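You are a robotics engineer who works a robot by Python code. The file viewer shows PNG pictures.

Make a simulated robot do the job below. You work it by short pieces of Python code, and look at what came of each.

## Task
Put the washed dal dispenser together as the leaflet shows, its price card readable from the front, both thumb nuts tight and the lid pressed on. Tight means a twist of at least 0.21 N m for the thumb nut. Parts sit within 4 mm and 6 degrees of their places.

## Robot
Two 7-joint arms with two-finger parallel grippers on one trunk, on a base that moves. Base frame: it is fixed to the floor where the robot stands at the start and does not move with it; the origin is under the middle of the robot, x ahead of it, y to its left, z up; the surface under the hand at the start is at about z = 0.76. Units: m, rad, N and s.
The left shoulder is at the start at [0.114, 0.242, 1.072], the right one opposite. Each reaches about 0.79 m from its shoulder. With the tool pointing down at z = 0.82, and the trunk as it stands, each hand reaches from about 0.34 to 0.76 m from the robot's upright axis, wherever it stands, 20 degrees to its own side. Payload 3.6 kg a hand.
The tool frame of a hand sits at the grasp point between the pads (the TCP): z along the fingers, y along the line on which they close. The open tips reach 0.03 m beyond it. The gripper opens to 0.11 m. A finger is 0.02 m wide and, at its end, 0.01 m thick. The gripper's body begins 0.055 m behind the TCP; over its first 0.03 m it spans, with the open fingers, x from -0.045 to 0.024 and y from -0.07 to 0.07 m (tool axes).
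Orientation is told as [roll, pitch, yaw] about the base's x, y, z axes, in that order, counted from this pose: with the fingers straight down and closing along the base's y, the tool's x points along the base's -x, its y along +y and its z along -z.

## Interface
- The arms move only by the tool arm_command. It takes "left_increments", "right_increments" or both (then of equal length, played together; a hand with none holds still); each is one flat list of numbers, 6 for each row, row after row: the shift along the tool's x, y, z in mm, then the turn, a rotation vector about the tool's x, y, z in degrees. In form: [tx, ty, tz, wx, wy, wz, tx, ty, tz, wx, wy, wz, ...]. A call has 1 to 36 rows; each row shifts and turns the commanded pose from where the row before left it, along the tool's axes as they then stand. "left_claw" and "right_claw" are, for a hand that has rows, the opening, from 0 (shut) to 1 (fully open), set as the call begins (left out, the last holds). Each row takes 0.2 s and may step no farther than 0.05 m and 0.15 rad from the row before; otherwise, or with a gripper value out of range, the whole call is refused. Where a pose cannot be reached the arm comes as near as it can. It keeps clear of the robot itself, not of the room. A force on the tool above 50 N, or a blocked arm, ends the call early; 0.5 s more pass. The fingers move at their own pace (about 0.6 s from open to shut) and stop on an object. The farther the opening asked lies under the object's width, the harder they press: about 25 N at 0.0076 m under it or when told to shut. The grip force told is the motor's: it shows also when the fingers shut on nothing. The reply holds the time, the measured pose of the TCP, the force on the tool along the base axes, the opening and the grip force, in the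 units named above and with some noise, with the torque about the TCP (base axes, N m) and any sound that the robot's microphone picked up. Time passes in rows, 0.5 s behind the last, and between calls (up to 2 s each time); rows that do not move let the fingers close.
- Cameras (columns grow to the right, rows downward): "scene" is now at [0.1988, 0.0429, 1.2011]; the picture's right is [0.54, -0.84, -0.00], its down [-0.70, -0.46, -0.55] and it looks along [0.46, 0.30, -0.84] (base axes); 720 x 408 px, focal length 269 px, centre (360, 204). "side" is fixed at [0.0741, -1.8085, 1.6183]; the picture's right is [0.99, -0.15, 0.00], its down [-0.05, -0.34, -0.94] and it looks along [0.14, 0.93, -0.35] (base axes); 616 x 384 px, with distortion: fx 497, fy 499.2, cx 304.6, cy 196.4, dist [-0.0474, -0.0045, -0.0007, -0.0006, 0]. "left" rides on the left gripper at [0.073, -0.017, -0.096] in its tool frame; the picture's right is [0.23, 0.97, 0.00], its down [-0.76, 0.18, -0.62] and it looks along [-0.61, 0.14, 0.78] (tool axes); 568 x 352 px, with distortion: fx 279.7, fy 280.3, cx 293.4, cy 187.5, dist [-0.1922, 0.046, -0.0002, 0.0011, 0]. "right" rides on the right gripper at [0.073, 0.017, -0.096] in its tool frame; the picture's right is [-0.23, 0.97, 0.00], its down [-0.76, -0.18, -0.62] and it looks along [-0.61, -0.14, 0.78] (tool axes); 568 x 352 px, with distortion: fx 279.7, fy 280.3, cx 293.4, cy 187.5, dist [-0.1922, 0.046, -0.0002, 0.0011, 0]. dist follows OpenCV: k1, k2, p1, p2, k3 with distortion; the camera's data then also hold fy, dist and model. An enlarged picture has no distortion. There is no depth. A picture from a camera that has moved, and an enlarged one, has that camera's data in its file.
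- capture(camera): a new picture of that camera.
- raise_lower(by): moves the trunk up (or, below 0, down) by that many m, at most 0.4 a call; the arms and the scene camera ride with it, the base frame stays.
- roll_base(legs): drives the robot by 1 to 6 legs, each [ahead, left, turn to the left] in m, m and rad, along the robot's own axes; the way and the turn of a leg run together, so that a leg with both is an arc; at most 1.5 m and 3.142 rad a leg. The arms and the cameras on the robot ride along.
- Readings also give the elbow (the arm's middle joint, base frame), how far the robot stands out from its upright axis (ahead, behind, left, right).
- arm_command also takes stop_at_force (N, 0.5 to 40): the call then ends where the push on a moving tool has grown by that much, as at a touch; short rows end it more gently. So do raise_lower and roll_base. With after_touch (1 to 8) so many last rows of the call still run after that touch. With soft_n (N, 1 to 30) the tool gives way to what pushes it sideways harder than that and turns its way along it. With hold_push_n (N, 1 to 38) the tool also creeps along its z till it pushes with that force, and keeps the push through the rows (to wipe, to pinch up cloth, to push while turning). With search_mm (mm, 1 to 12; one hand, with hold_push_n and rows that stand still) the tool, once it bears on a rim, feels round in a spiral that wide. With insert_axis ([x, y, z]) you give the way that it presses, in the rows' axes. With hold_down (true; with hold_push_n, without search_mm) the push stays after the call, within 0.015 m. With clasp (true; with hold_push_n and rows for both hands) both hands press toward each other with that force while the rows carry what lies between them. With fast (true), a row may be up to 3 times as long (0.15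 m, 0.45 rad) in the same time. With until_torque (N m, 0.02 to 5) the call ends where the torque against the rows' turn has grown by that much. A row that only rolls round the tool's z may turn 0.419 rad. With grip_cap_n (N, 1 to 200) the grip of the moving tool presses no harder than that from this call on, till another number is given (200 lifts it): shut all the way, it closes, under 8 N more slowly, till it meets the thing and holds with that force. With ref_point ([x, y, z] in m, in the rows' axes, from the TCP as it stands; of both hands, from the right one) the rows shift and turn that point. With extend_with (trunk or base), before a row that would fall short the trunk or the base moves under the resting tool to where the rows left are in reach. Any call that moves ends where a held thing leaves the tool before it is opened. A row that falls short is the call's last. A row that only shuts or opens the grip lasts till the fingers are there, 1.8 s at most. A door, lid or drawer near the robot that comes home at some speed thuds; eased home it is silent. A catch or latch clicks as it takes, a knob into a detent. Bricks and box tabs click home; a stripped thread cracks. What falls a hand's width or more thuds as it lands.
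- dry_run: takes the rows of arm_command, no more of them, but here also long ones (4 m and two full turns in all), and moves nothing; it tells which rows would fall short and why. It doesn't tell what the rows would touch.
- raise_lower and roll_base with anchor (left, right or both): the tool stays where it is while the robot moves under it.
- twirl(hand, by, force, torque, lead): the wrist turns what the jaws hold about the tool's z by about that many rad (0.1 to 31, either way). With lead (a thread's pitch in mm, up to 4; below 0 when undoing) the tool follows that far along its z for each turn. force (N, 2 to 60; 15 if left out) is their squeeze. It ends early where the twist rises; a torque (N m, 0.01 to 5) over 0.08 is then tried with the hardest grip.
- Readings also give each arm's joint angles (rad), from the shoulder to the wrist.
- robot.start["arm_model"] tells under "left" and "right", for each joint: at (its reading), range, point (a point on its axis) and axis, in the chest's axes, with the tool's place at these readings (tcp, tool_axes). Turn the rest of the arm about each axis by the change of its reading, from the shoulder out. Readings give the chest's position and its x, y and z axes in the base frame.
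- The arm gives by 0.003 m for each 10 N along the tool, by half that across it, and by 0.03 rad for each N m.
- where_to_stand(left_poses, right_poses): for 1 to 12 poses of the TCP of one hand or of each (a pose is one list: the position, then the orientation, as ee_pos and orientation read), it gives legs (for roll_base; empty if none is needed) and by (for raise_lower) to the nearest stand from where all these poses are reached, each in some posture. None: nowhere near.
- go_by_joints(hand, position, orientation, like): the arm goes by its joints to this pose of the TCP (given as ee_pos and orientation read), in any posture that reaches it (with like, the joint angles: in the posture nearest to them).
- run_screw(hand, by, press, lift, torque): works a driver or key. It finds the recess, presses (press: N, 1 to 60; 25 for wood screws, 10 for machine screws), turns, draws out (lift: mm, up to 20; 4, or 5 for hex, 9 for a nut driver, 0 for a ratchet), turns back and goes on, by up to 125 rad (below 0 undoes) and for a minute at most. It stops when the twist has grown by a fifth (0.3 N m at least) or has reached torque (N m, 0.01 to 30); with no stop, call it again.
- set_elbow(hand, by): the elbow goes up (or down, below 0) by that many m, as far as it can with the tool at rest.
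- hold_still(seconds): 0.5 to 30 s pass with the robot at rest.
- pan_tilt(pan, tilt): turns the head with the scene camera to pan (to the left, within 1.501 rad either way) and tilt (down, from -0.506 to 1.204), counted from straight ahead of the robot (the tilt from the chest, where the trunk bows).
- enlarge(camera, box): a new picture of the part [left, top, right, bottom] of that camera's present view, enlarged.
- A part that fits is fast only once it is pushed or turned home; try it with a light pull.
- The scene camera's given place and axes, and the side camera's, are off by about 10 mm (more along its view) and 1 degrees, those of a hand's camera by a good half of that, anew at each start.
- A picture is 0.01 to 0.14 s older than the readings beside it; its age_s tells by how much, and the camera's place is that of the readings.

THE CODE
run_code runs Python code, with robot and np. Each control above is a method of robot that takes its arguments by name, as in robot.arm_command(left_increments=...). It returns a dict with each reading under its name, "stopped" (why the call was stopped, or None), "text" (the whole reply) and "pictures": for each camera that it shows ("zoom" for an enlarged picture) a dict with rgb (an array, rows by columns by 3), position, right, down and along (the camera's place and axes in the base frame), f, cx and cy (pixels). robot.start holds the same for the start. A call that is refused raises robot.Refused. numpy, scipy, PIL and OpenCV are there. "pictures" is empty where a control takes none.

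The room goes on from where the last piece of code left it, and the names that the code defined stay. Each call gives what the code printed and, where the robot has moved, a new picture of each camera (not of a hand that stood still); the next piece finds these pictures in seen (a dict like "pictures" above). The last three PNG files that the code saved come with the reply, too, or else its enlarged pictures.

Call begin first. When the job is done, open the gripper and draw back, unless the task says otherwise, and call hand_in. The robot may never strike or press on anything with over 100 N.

Request:
begin()

```text
The code runs in /workdir/runs/start0.
time_s: 0.0
left_ee_pos: [0.3893, 0.2413, 1.0501]
left_orientation: [-0.001, 0.0, 0.002]
left_force: [-0.5, -0.2, 0.3]
left_torque: [0.02, -0.02, 0.01]
left_grip_width: 0.1097
left_grasp_force: 0.0
left_joint angles: [2.454, 1.038, -1.642, 2.21, 2.861, -2.173, 1.97]
left_elbow: [0.2631, 0.4949, 1.1786]
right_ee_pos: [0.4517, -0.1, 1.0442]
right_orientation: [-0.001, 0.001, 0.001]
right_force: [0.2, -0.3, -0.3]
right_torque: [-0.02, -0.03, 0.01]
right_grip_width: 0.1097
right_grasp_force: 0.0
right_joint angles: [2.405, 0.525, -1.712, 1.887, -1.676, 1.908, -2.431]
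right_elbow: [0.3559, -0.3728, 1.2224]
trunk travel left (down, up): [-0.19, 0.573]
robot x, y, heading: [0.0, -0.0021, -0.003]
stands out: [0.51, 0.27, 0.559, 0.435]
chest position: [0.0955, -0.0014, 1.0773]
chest axes: [[0.9646, 0.0, -0.2638], [0.0, 1.0, -0.0001], [0.2638, 0.0001, 0.9646]]
head pan, tilt: [0.576, 0.99]
at 0 s; pictures: scene, right, left, side
```

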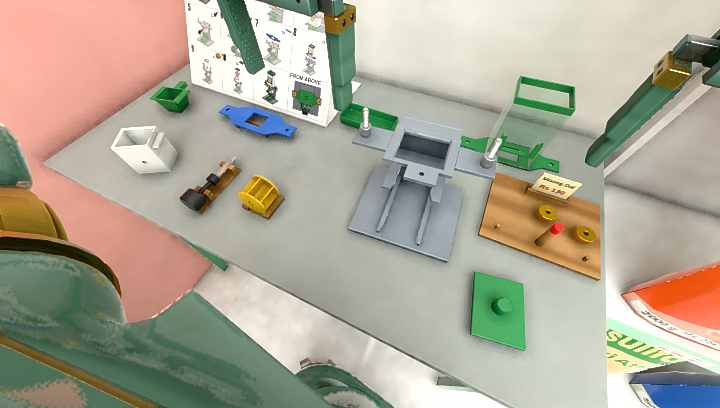

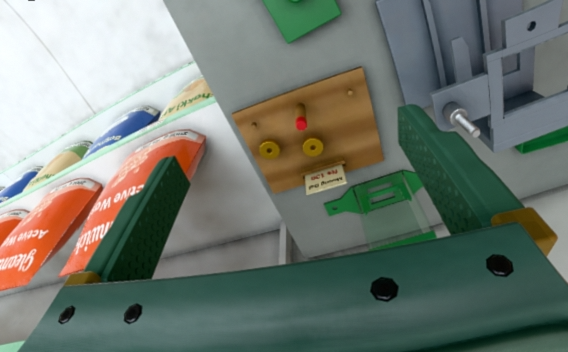

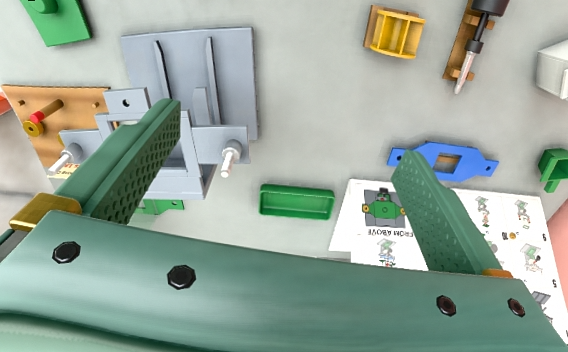

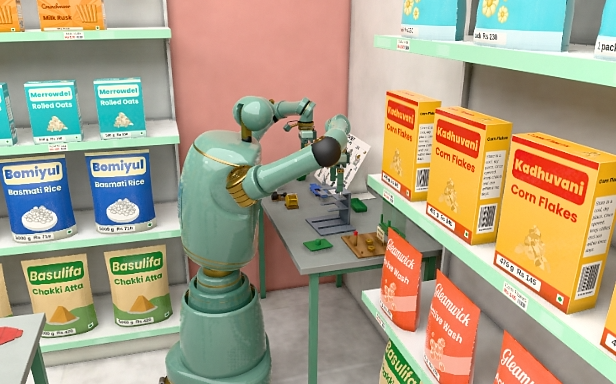

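```python
import numpy as np, cv2
from PIL import Image
print(robot.start.keys())
print(robot.start['arm_model'])
for k,v in robot.start['pictures'].items():
    print(k,{a:b for a,b in v.items() if a!='rgb'})
r=robot.enlarge(camera='scene',box=[170,0,370,135])
print(r['text'])
print({a:b for a,b in r['pictures']['zoom'].items() if a!='rgb'}, r['pictures']['zoom']['rgb'].shape)
r=robot.enlarge(camera='scene',box=[330,60,630,280])
r=robot.enlarge(camera='scene',box=[90,70,320,235])
```

```text
dict_keys(['stopped', 'text', 'time_s', 'left_ee_pos', 'left_orientation', 'left_force', 'left_torque', 'left_grip_width', 'left_grasp_force', 'left_joint angles', 'left_elbow', 'right_ee_pos', 'right_orientation', 'right_force', 'right_torque', 'right_grip_width', 'right_grasp_force', 'right_joint angles', 'right_elbow', 'trunk travel left (down, up)', 'robot x, y, heading', 'stands out', 'chest position', 'chest axes', 'head pan, tilt', 'pictures', 'arm_model'])
{'left': {'at': [2.45341, 1.0376, -1.64305, 2.21011, 2.8599, -2.17381, 1.9703], 'range': [[-1.15192, 2.96706], [-0.40143, 2.56563], [-2.56563, 2.56563], [0.03491, 2.51327], [-2.86234, 2.86234], [-2.86234, 2.86234], [-3.00197, 3.00197]], 'point': [[0.0193, 0.1736, 0.0001], [0.0193, 0.2416, 0.0002], [0.0495, 0.3222, 0.0369], [0.1374, 0.4955, 0.1407], [0.1821, 0.422, 0.1848], [0.2389, 0.2417, 0.236], [0.2535, 0.2417, 0.1829]], 'axis': [[0.0, -1.0, -0.0001], [-0.7728, -0.0001, 0.6347], [-0.3225, -0.8612, -0.3928], [0.7313, 0.0368, -0.6811], [-0.2899, 0.9207, -0.2615], [-0.9019, 0.3364, 0.2711], [-0.2645, 0.0005, 0.9644]], 'slides': [False, False, False, False, False, False, False], 'tcp': [0.2892, 0.2416, 0.0528], 'tool_axes': [[-0.9644, -0.0009, -0.2645], [-0.0008, 1.0, -0.0007], [0.2645, -0.0005, -0.9644]]}, 'right': {'at':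 [2.40437, 0.52604, -1.71147, 1.88688, -1.67464, 1.90712, -2.43072], 'range': [[-1.15192, 2.96706], [-0.40143, 2.56563], [-2.56563, 2.56563], [0.03491, 2.51327], [-2.86234, 2.86234], [-2.86234, 2.86234], [-3.00197, 3.00197]], 'point': [[0.0193, -0.1738, 0.0001], [0.0193, -0.2418, 0.0001], [0.0737, -0.2888, 0.0601], [0.2133, -0.3735, 0.208], [0.2551, -0.2902, 0.2339], [0.3012, -0.1003, 0.2459], [0.3157, -0.1003, 0.1928]], 'axis': [[0.0, -1.0, -0.0001], [0.7407, 0.0001, -0.6718], [0.581, -0.5021, 0.6406], [-0.6861, 0.1212, 0.7173], [0.2355, 0.9699, 0.0614], [-0.4134, 0.656, -0.6314], [0.2634, -0.0001, -0.9647]], 'slides': [False, False, False, False, False, False, False], 'tcp': [0.3513, -0.1003, 0.0626], 'tool_axes': [[-0.9647, -0.0002, -0.2634], [-0.0002, 1.0, -0.0001], [0.2634, -0.0001, -0.9647]]}}
scene {'position': array([0.1988, 0.0429, 1.2011]), 'right': array([ 5.448e-01, -8.386e-01, -3.000e-04]), 'down': array([-0.7012, -0.4554, -0.5487]), 'along': array([ 0.46  ,  0.2991, -0.8361]), 'f': 269.2, 'cx': 360.0, 'cy': 204.0, 'age_s': 0.098}
right {'position': array([ 0.3782, -0.0815,  1.1397]), 'right': array([ 2.277e-01,  9.737e-01, -2.000e-04]), 'down': array([ 0.7625, -0.1782,  0.6219]), 'along': array([ 0.6056, -0.1418, -0.7831]), 'f': 279.7, 'cx': 293.4, 'cy': 187.5, 'fy': 280.3, 'dist': array([-0.1922,  0.046 , -0.0002,  0.0011,  0.    ]), 'model': 'radial', 'age_s': 0.106}
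left {'position': array([0.3159, 0.2258, 1.147 ]), 'right': array([-2.275e-01,  9.737e-01, -8.000e-04]), 'down': array([0.7609, 0.1783, 0.6238]), 'along': array([ 0.6076,  0.1414, -0.7815]), 'f': 279.7, 'cx': 293.4, 'cy': 187.5, 'fy': 280.3, 'dist': array([-0.1922,  0.046 , -0.0002,  0.0011,  0.    ]), 'model': 'radial', 'age_s': 0.083}
side {'position': array([ 0.0741, -1.8085,  1.6183]), 'right': array([ 0.9886, -0.1506,  0.    ]), 'down': array([-0.052 , -0.3416, -0.9384]), 'along': array([ 0.1413,  0.9277, -0.3455]), 'f': 497.0, 'cx': 304.6, 'cy': 196.4, 'fy': 499.2, 'dist': array([-0.0474, -0.0045, -0.0007, -0.0006,  0.    ]), 'model': 'radial', 'age_s': 0.104}
3.02 times; it has an f, cx and cy of its own
{'position': array([0.1988, 0.0429, 1.2011]), 'right': array([ 5.448e-01, -8.386e-01, -3.000e-04]), 'down': array([-0.7012, -0.4554, -0.5487]), 'along': array([ 0.46  ,  0.2991, -0.8361]), 'f': 813.6, 'cx': 632.0, 'cy': 616.5, 'age_s': 0.098} (408, 720, 3)
at 0 s; pictures: 002_zoom.png, 003_zoom.png, 004_zoom.png
```

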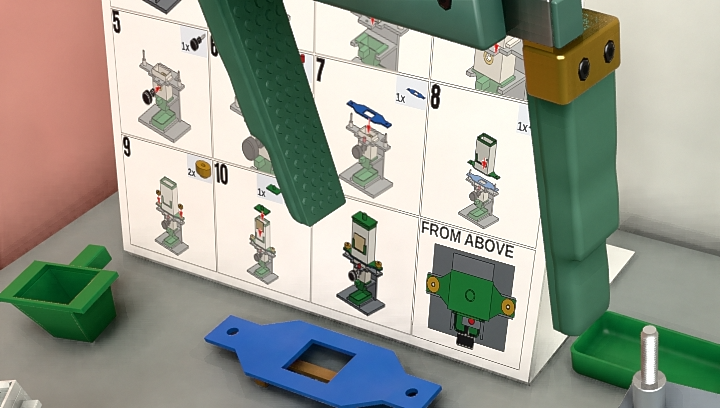

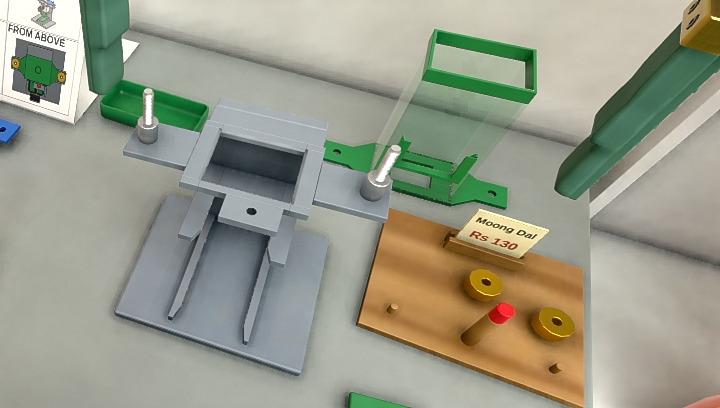

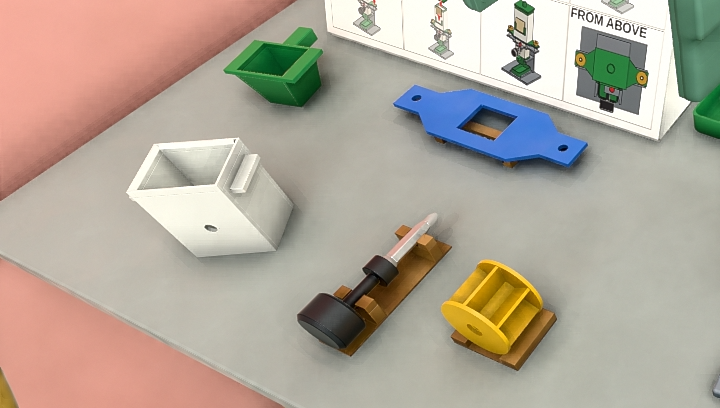

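```python
import numpy as np, cv2, json
from PIL import Image
from scipy.spatial.transform import Rotation as Rot
np.set_printoptions(precision=4,suppress=True,linewidth=160)
R0=np.diag([-1.,1,-1])
def o2R(o): return Rot.from_euler('xyz',o).as_matrix()@R0
def R2o(R): return Rot.from_matrix(R@R0).as_euler('xyz')
S={'last':robot.start}
def upd(r):
    if 'left_ee_pos' in r: S['last']=r
    return r
def pose(h):
    r=S['last']; return np.array(r[h+'_ee_pos']),o2R(r[h+'_orientation'])
def brief(r,hs=('left','right')):
    for h in hs:
        if h+'_ee_pos' in r:
            print(h,'pos',np.array(r[h+'_ee_pos']),'ori',np.round(np.degrees(r[h+'_orientation']),1),'F',r.get(h+'_force'),'T',r.get(h+'_torque'),'w',r.get(h+'_grip_width'),'g',r.get(h+'_grasp_force'))
    if r.get('stopped'): print('STOPPED:',r['stopped'])
    ks=('time_s','left_','right_','trunk','robot x','stands','chest','head')
    ex=[l for l in r['text'].split('\n') if not l.startswith(ks)]
    if ex: print('  ',' | '.join(ex), 't=',r.get('time_s'))
def rows_between(p0,Ra,p1,Rb,step=0.03,astep=0.12,n=None):
    d=np.linalg.norm(p1-p0); rv=Rot.from_matrix(Ra.T@Rb).as_rotvec(); a=np.linalg.norm(rv)
    if n is None: n=max(1,int(np.ceil(d/step-1e-9)),int(np.ceil(a/astep-1e-9)))
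    rows=[];R=Ra.copy()
    for i in range(n):
        t=R.T@(p1-p0)/n*1000
        rows.append(list(t)+list(np.degrees(rv/n)))
        R=R@Rot.from_rotvec(rv/n).as_matrix()
    return rows
def flat(rows): return [float(x) for r in rows for x in r]
def proj(c,P):
    P=np.atleast_2d(P)-c['position']
    x=P@c['right']/(P@c['along']); y=P@c['down']/(P@c['along'])
    if 'dist' in c:
        k1,k2,p1,p2,k3=c['dist']; r2=x*x+y*y; s=1+k1*r2+k2*r2**2+k3*r2**3
        x,y=x*s+2*p1*x*y+p2*(r2+2*x*x), y*s+p1*(r2+2*y*y)+2*p2*x*y
    return np.stack([x*c['f']+c['cx'],y*c.get('fy',c['f'])+c['cy']],1)
def ray(c,uv):
    x=(uv[0]-c['cx'])/c['f']; y=(uv[1]-c['cy'])/c.get('fy',c['f'])
    if 'dist' in c:
        k1,k2,p1,p2,k3=c['dist']; x0,y0=x,y
        for i in range(50):
            r2=x*x+y*y; s=1+k1*r2+k2*r2**2+k3*r2**3
            x,y=(x0-(2*p1*x*y+p2*(r2+2*x*x)))/s,(y0-(p1*(r2+2*y*y)+2*p2*x*y))/s
    d=x*c['right']+y*c['down']+c['along']; return d/np.linalg.norm(d)
def hit(c,uv,z):
    d=ray(c,uv); return c['position']+d*(z-c['position'][2])/d[2]
def tri(obs):
    A=np.zeros((3,3));b=np.zeros(3)
    for c,uv in obs:
        d=ray(c,uv);M=np.eye(3)-np.outer(d,d);A+=M;b+=M@c['position']
    P=np.linalg.solve(A,b)
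    return P,[float(np.round(np.linalg.norm(np.cross(P-c['position'],ray(c,uv)))*1000,1)) for c,uv in obs]
def save(img,name,scale=1):
    if isinstance(img,dict): img=img['rgb']
    im=Image.fromarray(np.asarray(img).astype(np.uint8))
    if scale!=1: im=im.resize((int(im.width*scale),int(im.height*scale)),Image.LANCZOS)
    im.save(name)
sc=robot.start['pictures']['scene']
for n,uv in dict(leafL=(192,82),leafR=(327,127),baseFL=(348,229),baseFR=(447,262),baseBR=(463,178),tabL=(45,162),tabFar=(602,168),tabF=(520,405),lid=(498,310),wheel=(260,205),housing=(150,165),chute=(175,108),tray=(368,120),hopper=(510,160)).items():
    print(n,hit(sc,uv,0.76))
r=upd(robot.pan_tilt(pan=0.75,tilt=0.6)); brief(r)
```

```text
leafL [0.5276 0.8157 0.76  ]
leafR [0.5845 0.3885 0.76  ]
baseFL [0.3831 0.1892 0.76  ]
baseFR [0.4229 0.0105 0.76  ]
baseBR [0.6134 0.0554 0.76  ]
tabL [0.1588 0.8376 0.76  ]
tabFar [ 0.8021 -0.1848  0.76  ]
tabF [ 0.2909 -0.148   0.76  ]
lid [ 0.393  -0.0871  0.76  ]
wheel [0.333  0.3634 0.76  ]
housing [0.2785 0.6373 0.76  ]
chute [0.4301 0.7579 0.76  ]
tray [0.6599 0.3191 0.76  ]
hopper [ 0.7176 -0.0125  0.76  ]
left pos [0.3893 0.2409 1.0496] ori [-0.1  0.   0.1] F [0.2, 1.2, -0.5] T [0.02, 0.0, -0.02] w 0.1097 g 0.1
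right pos [ 0.4518 -0.1004  1.0445] ori [-0.1  0.1  0.1] F [0.7, -0.1, -0.3] T [0.01, 0.01, -0.03] w 0.1097 g 0.0
at 1 s; pictures: scene, side
```

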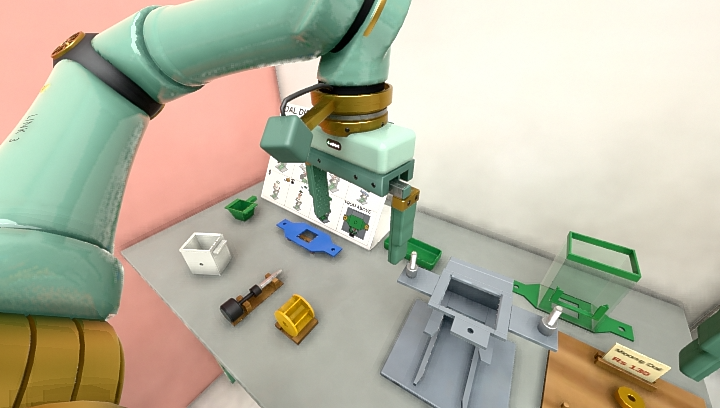

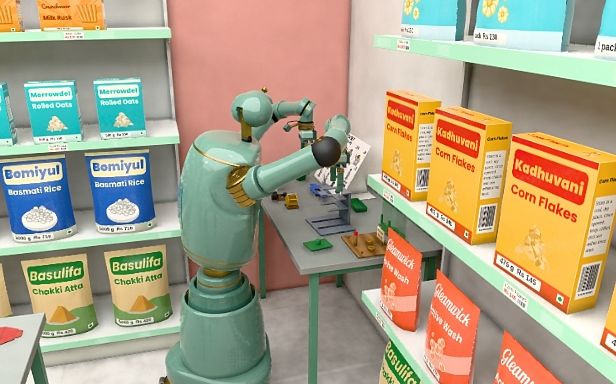

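```python
CMD={}
def resync(h): CMD[h]=pose(h)
resync('left');resync('right')
def D(*a): return o2R(np.radians(a))
def plan(h,wps,step=0.03,astep=0.12,start=None):
    p,R=start if start is not None else CMD[h]; rows=[]
    for q,Q in wps:
        q=p if q is None else np.array(q,float); Q=R if Q is None else Q
        rows+=rows_between(p,R,q,Q,step,astep); p,R=q,Q
    return rows,(p,R)
def dry(h,wps,start=None):
    rows,_=plan(h,wps,step=10,astep=3.0)
    r=robot.dry_run(**{h+'_increments':flat(rows)}); print(r['text']); return r
def go(h,wps,step=0.03,astep=0.12,claw=None,quiet=False,pad=0,**kw):
    rows,end=plan(h,wps,step,astep)
    rows+= [[0]*6]*pad
    while rows:
        ch,rows=rows[:36],rows[36:]
        a={h+'_increments':flat(ch)}
        if claw is not None: a[h+'_claw']=claw
        r=upd(robot.arm_command(**a,**kw))
        if r.get('stopped'): break
    p,R=pose(h)
    e=np.linalg.norm(p-end[0]); ea=np.degrees(np.linalg.norm(Rot.from_matrix(R.T@end[1]).as_rotvec()))
    CMD[h]=end
    if r.get('stopped') or e>0.006 or ea>3:
        resync(h); print('!! resync; err mm',round(e*1000,1),'deg',round(ea,1))
    if not quiet: brief(r,(h,)); print('   err',np.round((p-end[0])*1000,1),round(ea,2))
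    return r
dry('left',[([0.40,0.56,1.03],D(0,-25,0))])
```

```text
every row is in reach
at 1 s; pictures: scene, side
```

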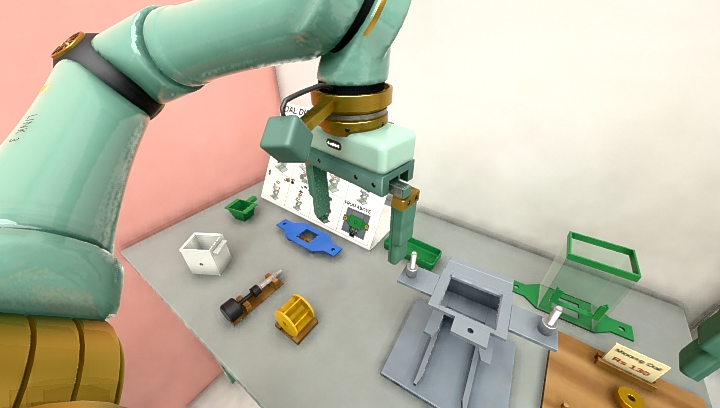

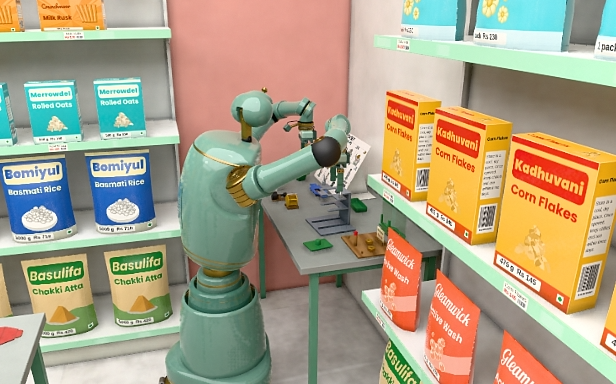

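```python
r=go('left',[([0.42,0.55,1.04],D(0,-40,0))]); print(r['left_elbow'])
```

```text
left pos [0.4189 0.551  1.0405] ori [  0.1 -40.2   0.1] F [0.0, -0.3, -0.5] T [0.0, -0.02, -0.01] w 0.1097 g 0.0
   left joints allow a turn about the tool's z of: [3.665, -2.443] t= 4.6
   err [-1.1  1.   0.5] 0.23
[0.0538, 0.5459, 1.0219]
at 5 s; pictures: scene, left, side
```

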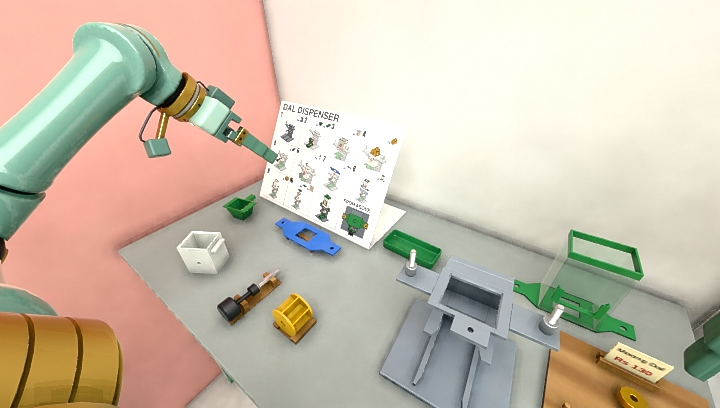

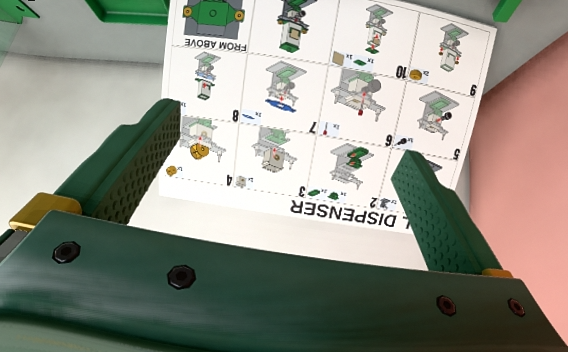

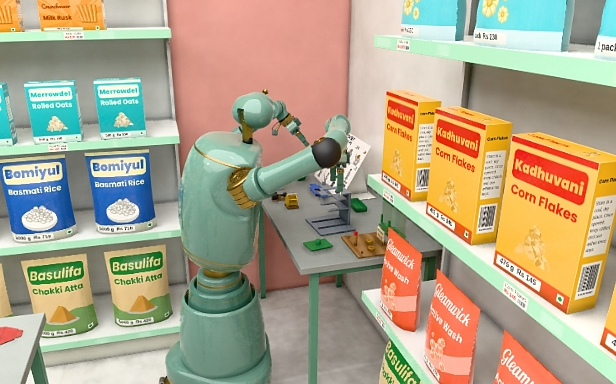

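```python
def zoom(cam,box,name=None,rot=False,scale=1):
    r=robot.enlarge(camera=cam,box=[int(b) for b in box]); z=r['pictures']['zoom']
    if name:
        save(z['rgb'][::-1,::-1] if rot else z['rgb'],name,scale)
    return z
z=zoom('scene',[265,95,410,180],'a.png',scale=2)
z=zoom('left',[300,125,410,215],'b.png',True,2)
z=zoom('left',[160,115,320,205],'c.png',True,2)
```

```text
at 5 s; pictures: a.png, b.png, c.png
```

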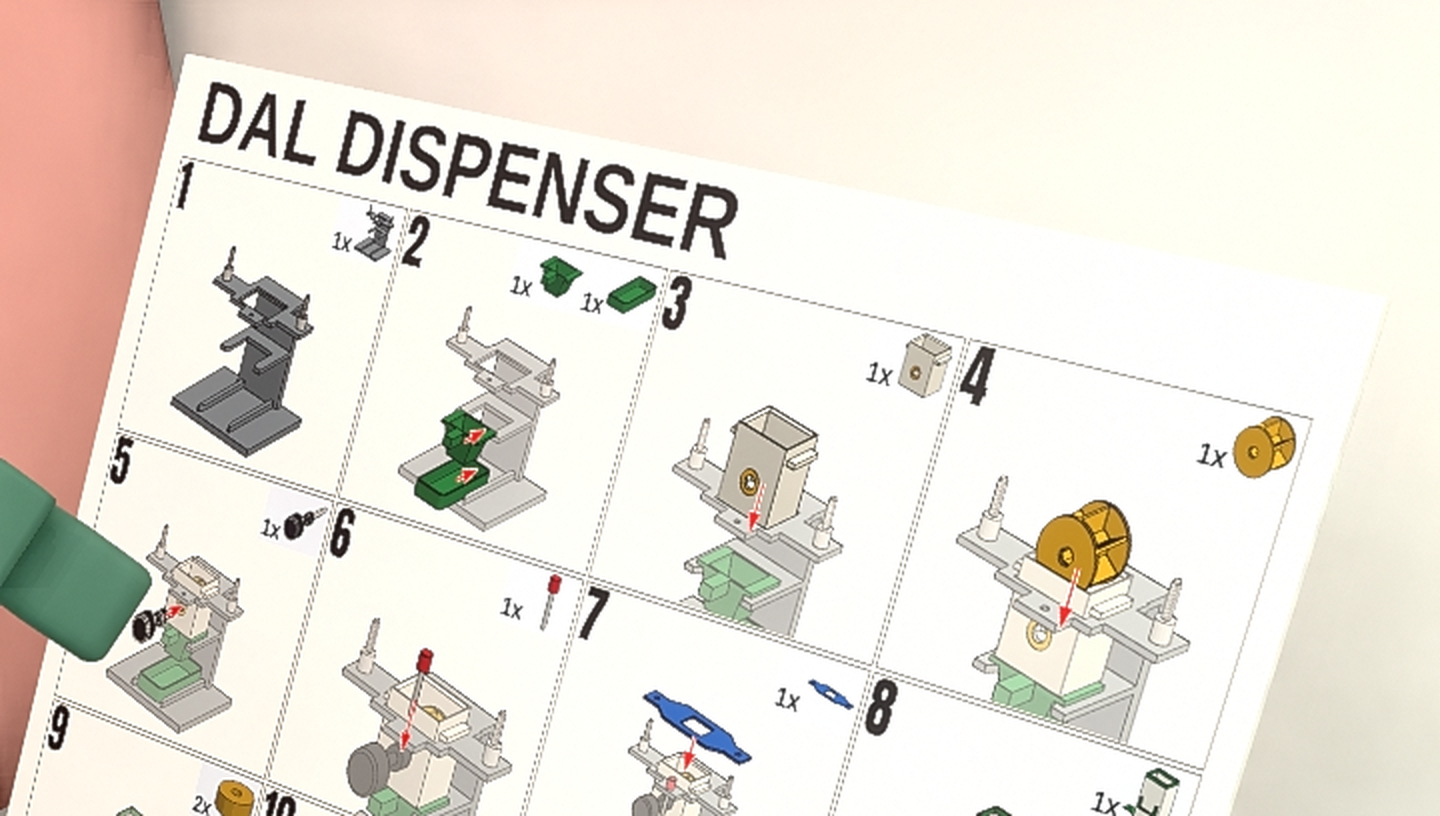

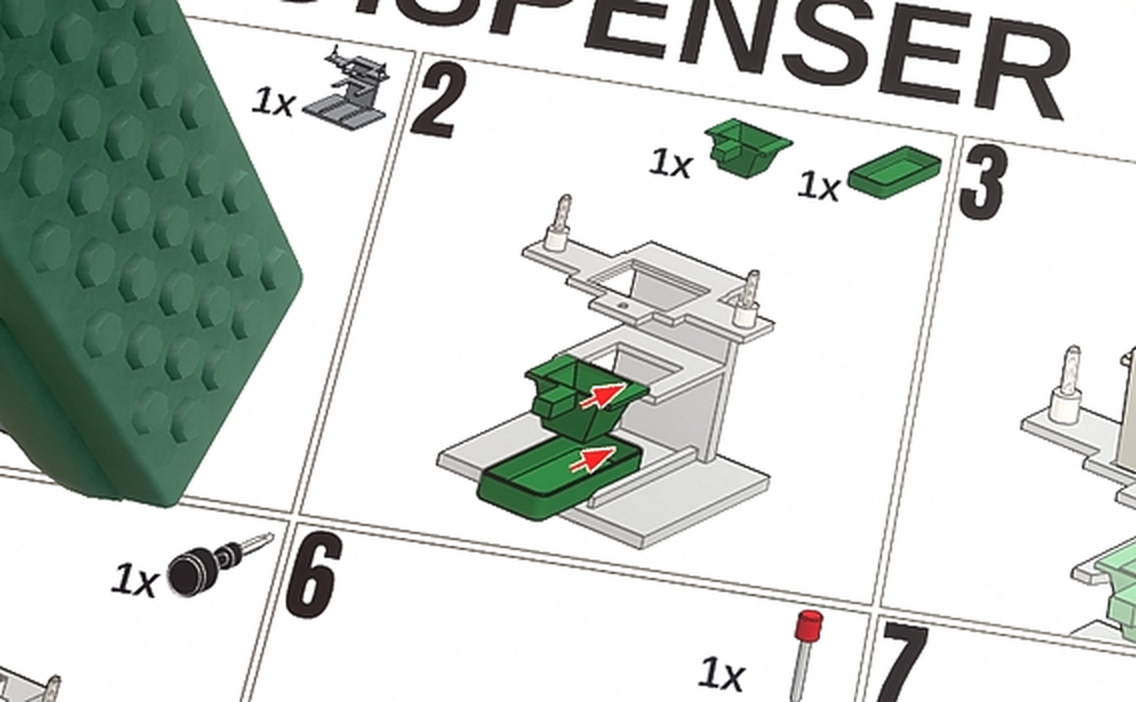

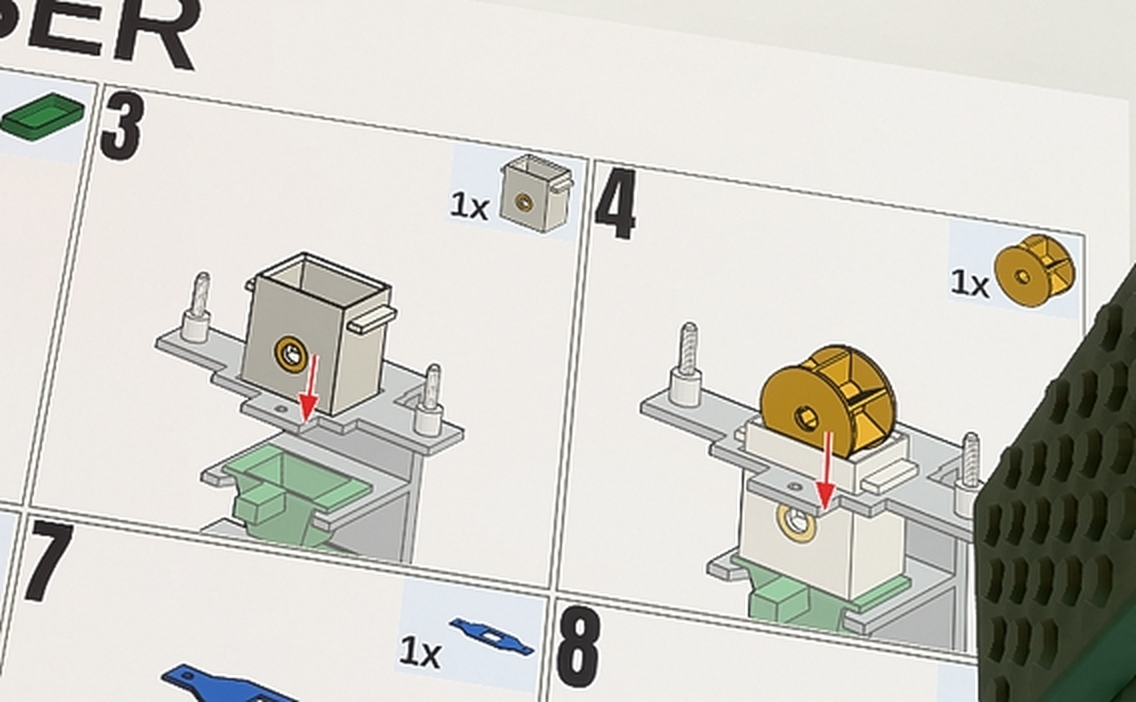

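```python
z=zoom('left',[320,65,490,160],'a.png',True,2)
z=zoom('left',[165,40,330,125],'b.png',True,2)
z=zoom('left',[325,0,495,90],'c.png',True,2)
```

```text
at 5 s; pictures: a.png, b.png, c.png
```

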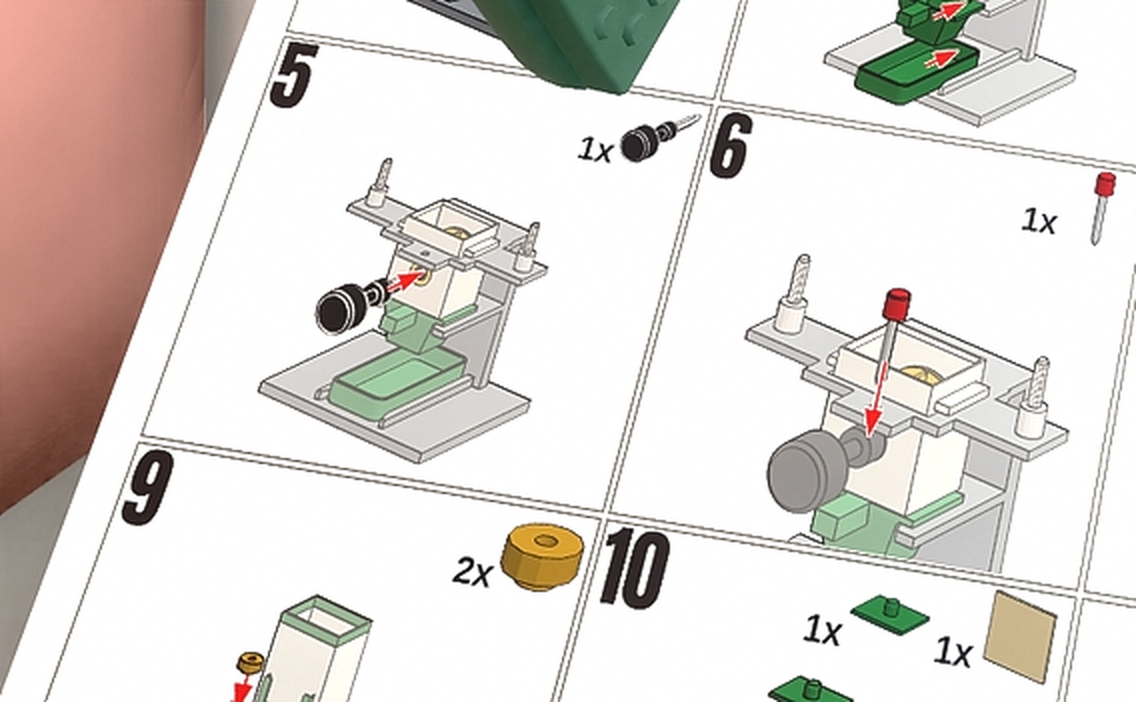

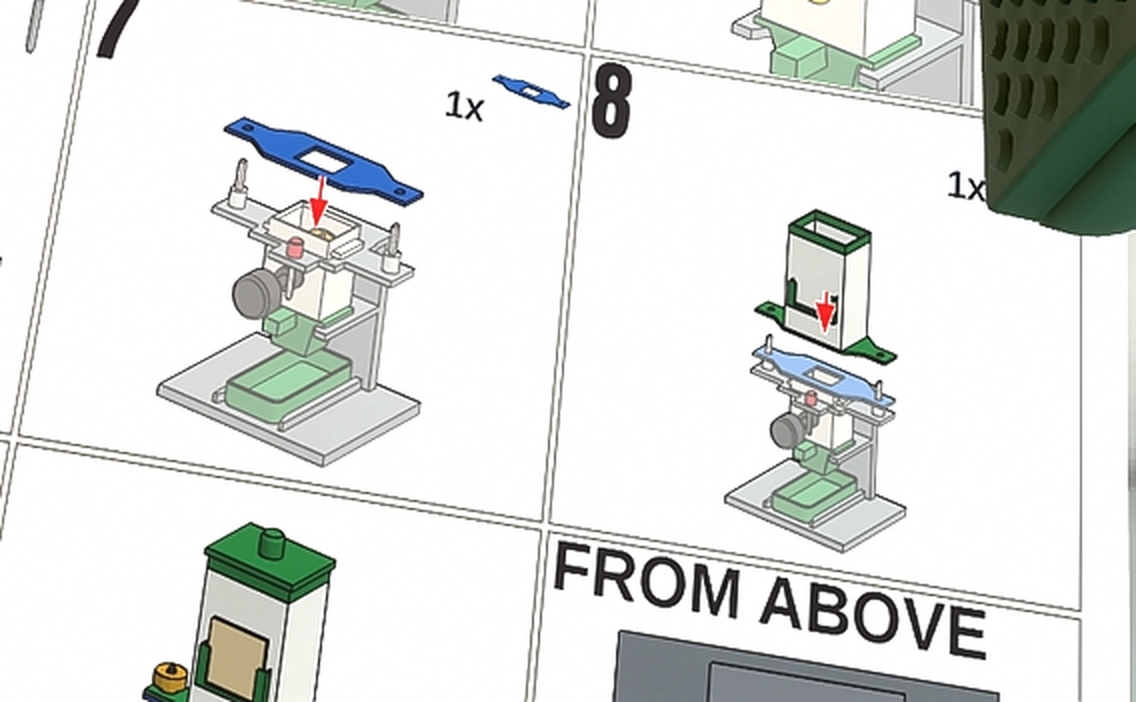

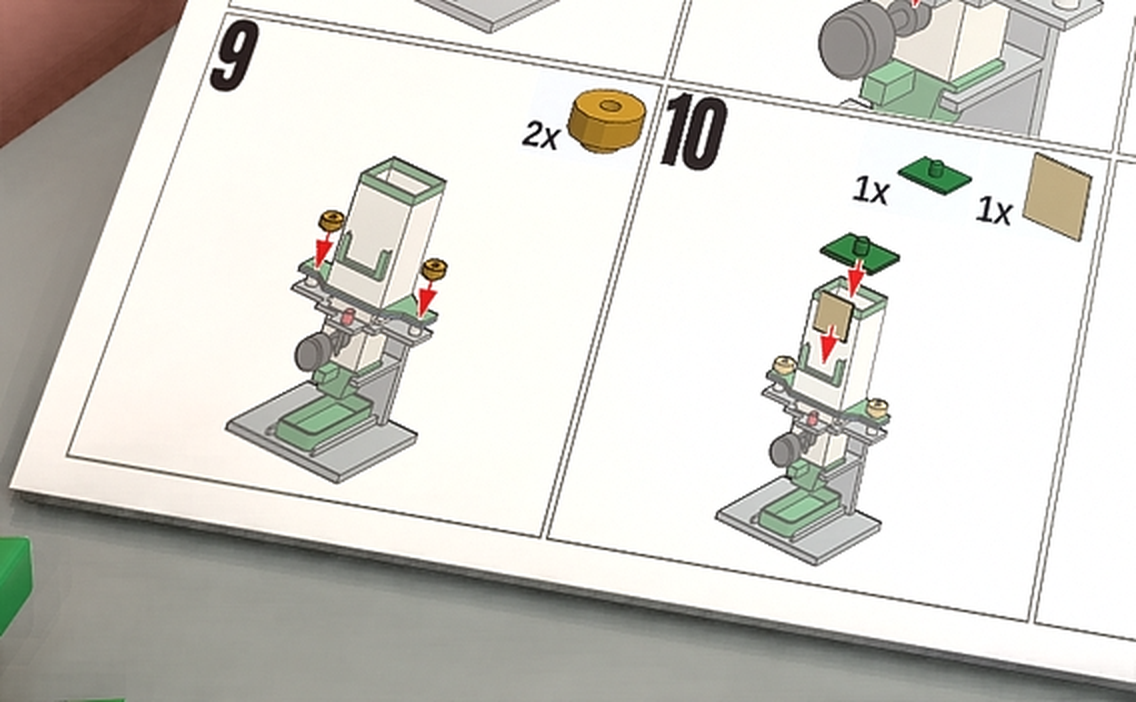

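```python
z=zoom('left',[165,0,340,60],'a.png',True,2)
z=zoom('scene',[305,185,385,240],'b.png',False,2)
z=zoom('left',[330,0,420,75],'c.png',True,2)
```

```text
at 5 s; pictures: a.png, b.png, c.png
```

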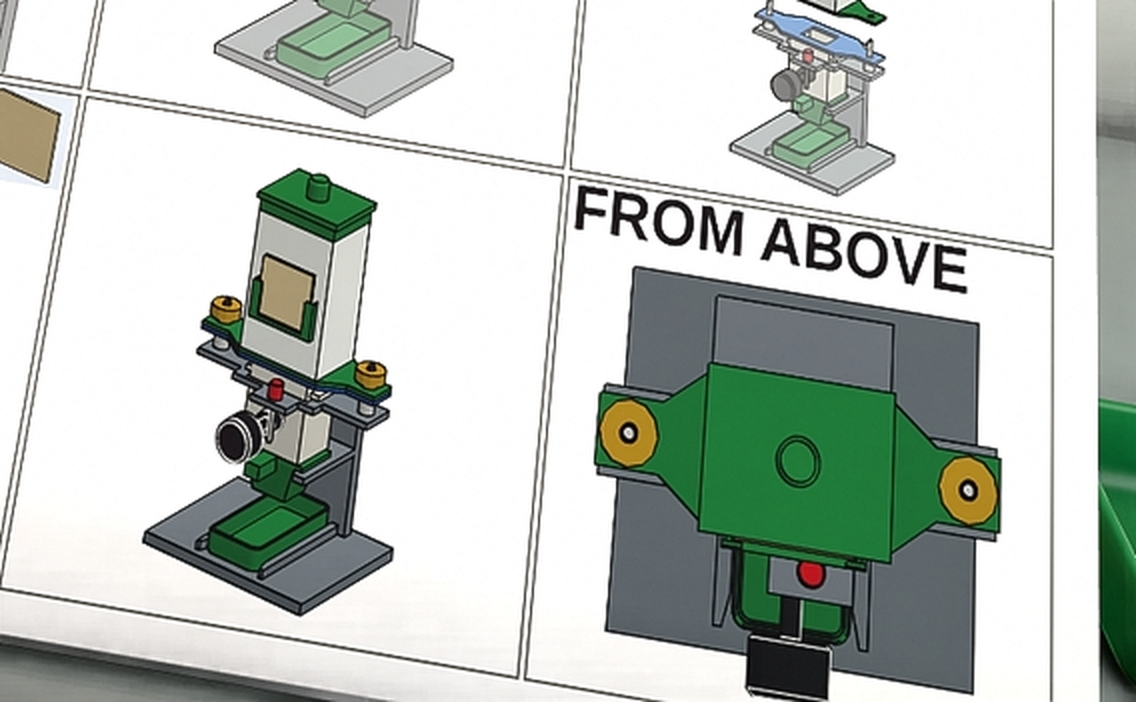

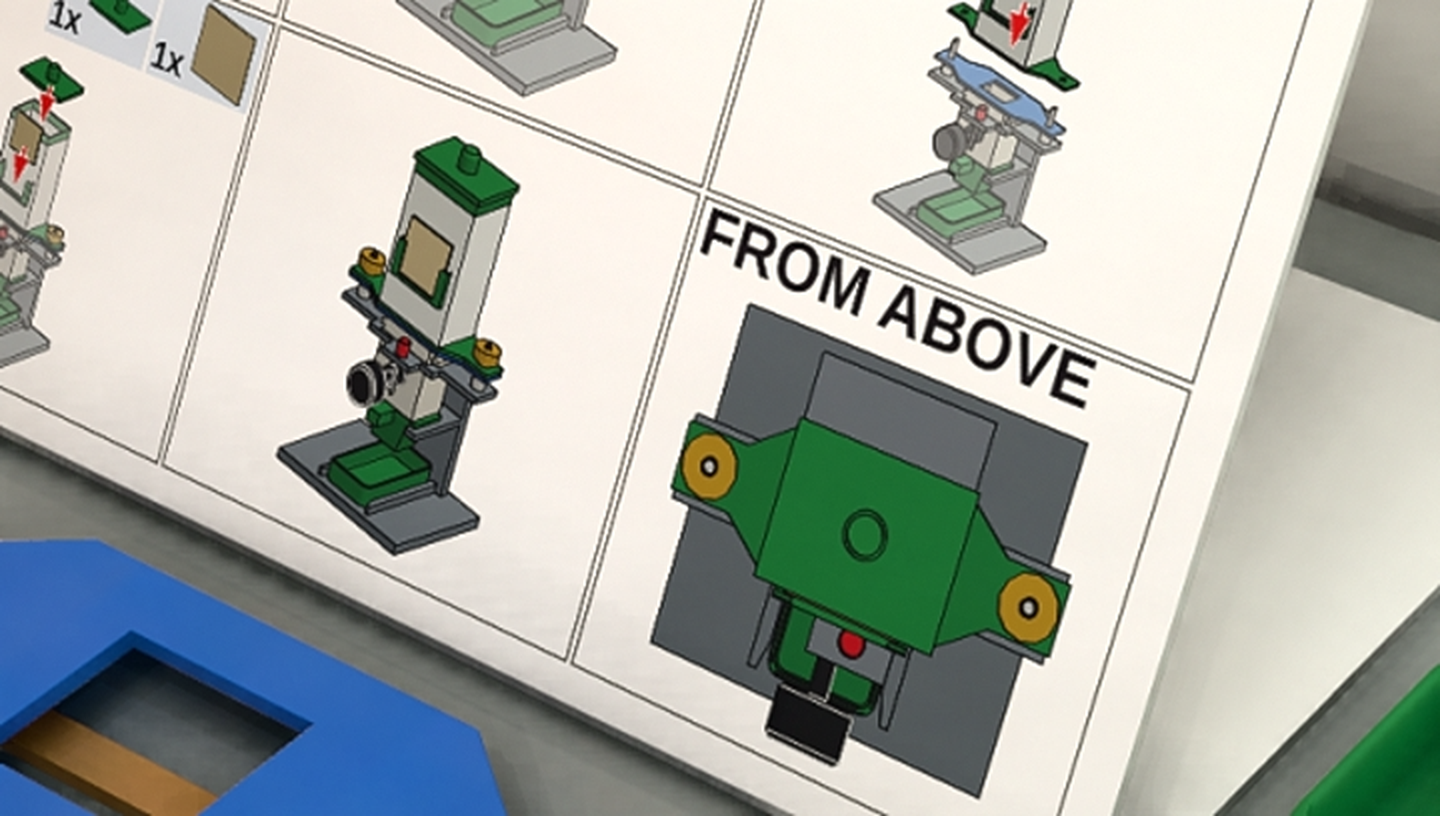

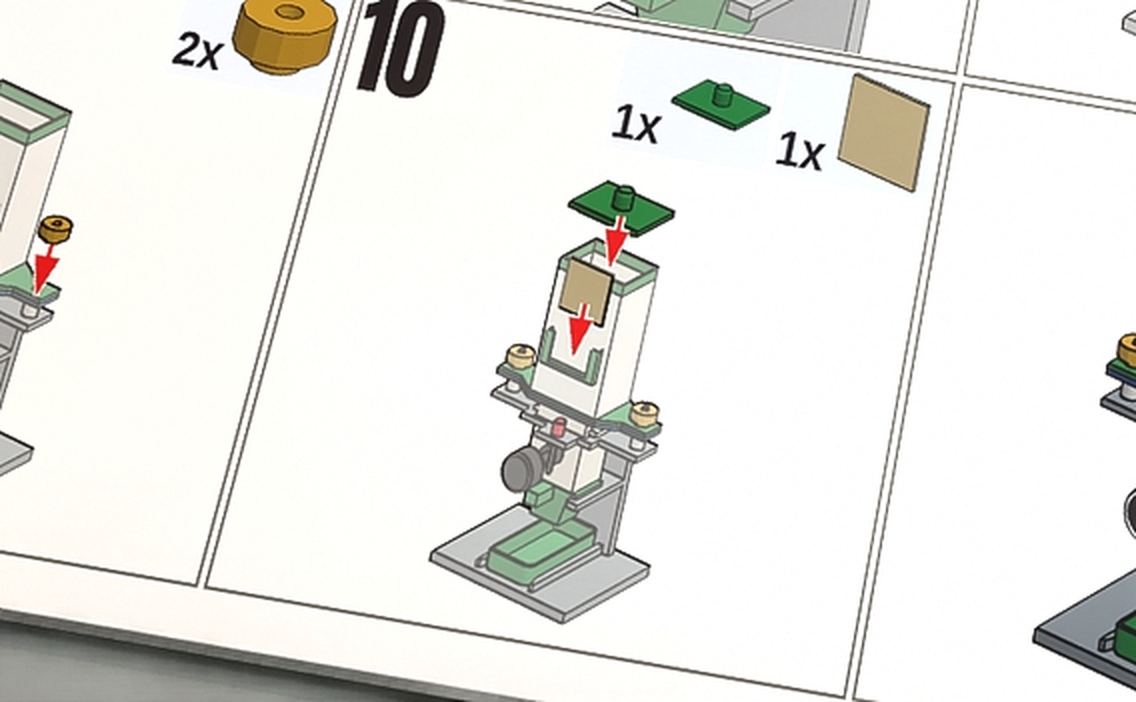

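```python
VIEWS={'left':[],'right':[],'scene':[]}
def snap(h,tag=''):
    r=robot.capture(camera=h); c=dict(r['pictures'][h]); c['tag']=tag
    if h!='scene': c['tool']=pose(h)
    VIEWS[h].append(c); return c
r=robot.capture(camera='left'); print(r.keys(), r['text'])
poses=[([0.42,0.55,1.04],(0,-40,0)),([0.44,0.58,0.98],(0,-45,-10)),([0.43,0.45,1.02],(0,-35,20)),([0.45,0.38,1.02],(15,-35,25)),([0.44,0.48,1.05],(25,-25,-10)),([0.42,0.60,1.08],(10,-20,-25)),([0.42,0.62,1.03],(-20,-30,5)),([0.45,0.50,1.03],(-25,-30,40)),([0.46,0.55,1.10],(0,-15,0)),([0.45,0.55,0.98],(0,-55,5))]
dry('left',[(p,D(*o)) for p,o in poses])
```

```text
dict_keys(['stopped', 'text', 'taken', 'pictures']) taken
every row is in reach
at 5 s; pictures: scene, side
```

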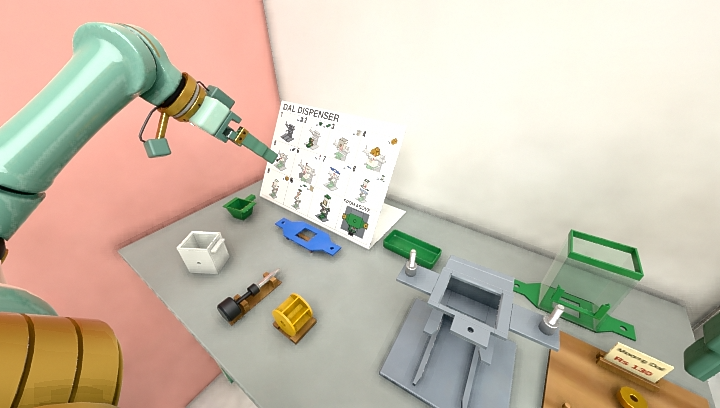

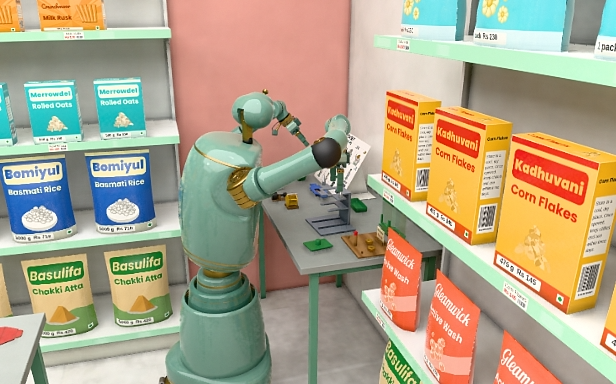

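```python
for p,o in poses:
    r=go('left',[(p,D(*o))],quiet=True,pad=2)
    c=snap('left','cal')
    print(np.array(r['left_ee_pos'])-p, r['left_elbow'], r['robot x, y, heading'], r['stopped'])
def sheet(cs,name,cols=3):
    ims=[c['rgb'] for c in cs]
    while len(ims)%cols: ims.append(np.zeros_like(ims[0]))
    save(np.vstack([np.hstack(ims[i:i+cols]) for i in range(0,len(ims),cols)]),name)
sheet(VIEWS['left'],'a.png')
```

```text
[-0.0008  0.0009  0.0006] [0.0538, 0.5459, 1.0219] [0.0, -0.0021, -0.003] None
[-0.0014  0.0027  0.0021] [0.0487, 0.5405, 0.997] [0.0, -0.0021, -0.003] None
[0.0003 0.0032 0.0022] [0.0989, 0.5541, 1.0659] [0.0, -0.0021, -0.003] None
[-0.0014  0.0023  0.003 ] [0.2182, 0.5329, 1.1199] [0.0, -0.0021, -0.003] None
[-0.0007  0.0005  0.0033] [0.1301, 0.5561, 1.0889] [0.0, -0.0021, -0.003] None
[-0.0024  0.0004  0.0008] [0.1147, 0.555, 1.0848] [0.0, -0.0021, -0.003] None
[-0.0017 -0.001   0.0021] [0.0881, 0.553, 1.0725] [0.0, -0.0021, -0.003] None
[-0.0005 -0.0001  0.0011] [0.0677, 0.5497, 1.065] [0.0, -0.0021, -0.003] None
[-0.0006  0.0008  0.0044] [0.1807, 0.5445, 1.1103] [0.0, -0.0021, -0.003] None
[-0.0007 -0.0038  0.0009] [0.0081, 0.5329, 1.0492] [0.0, -0.0021, -0.003] None
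at 19 s; pictures: scene, left, side, a.png
```

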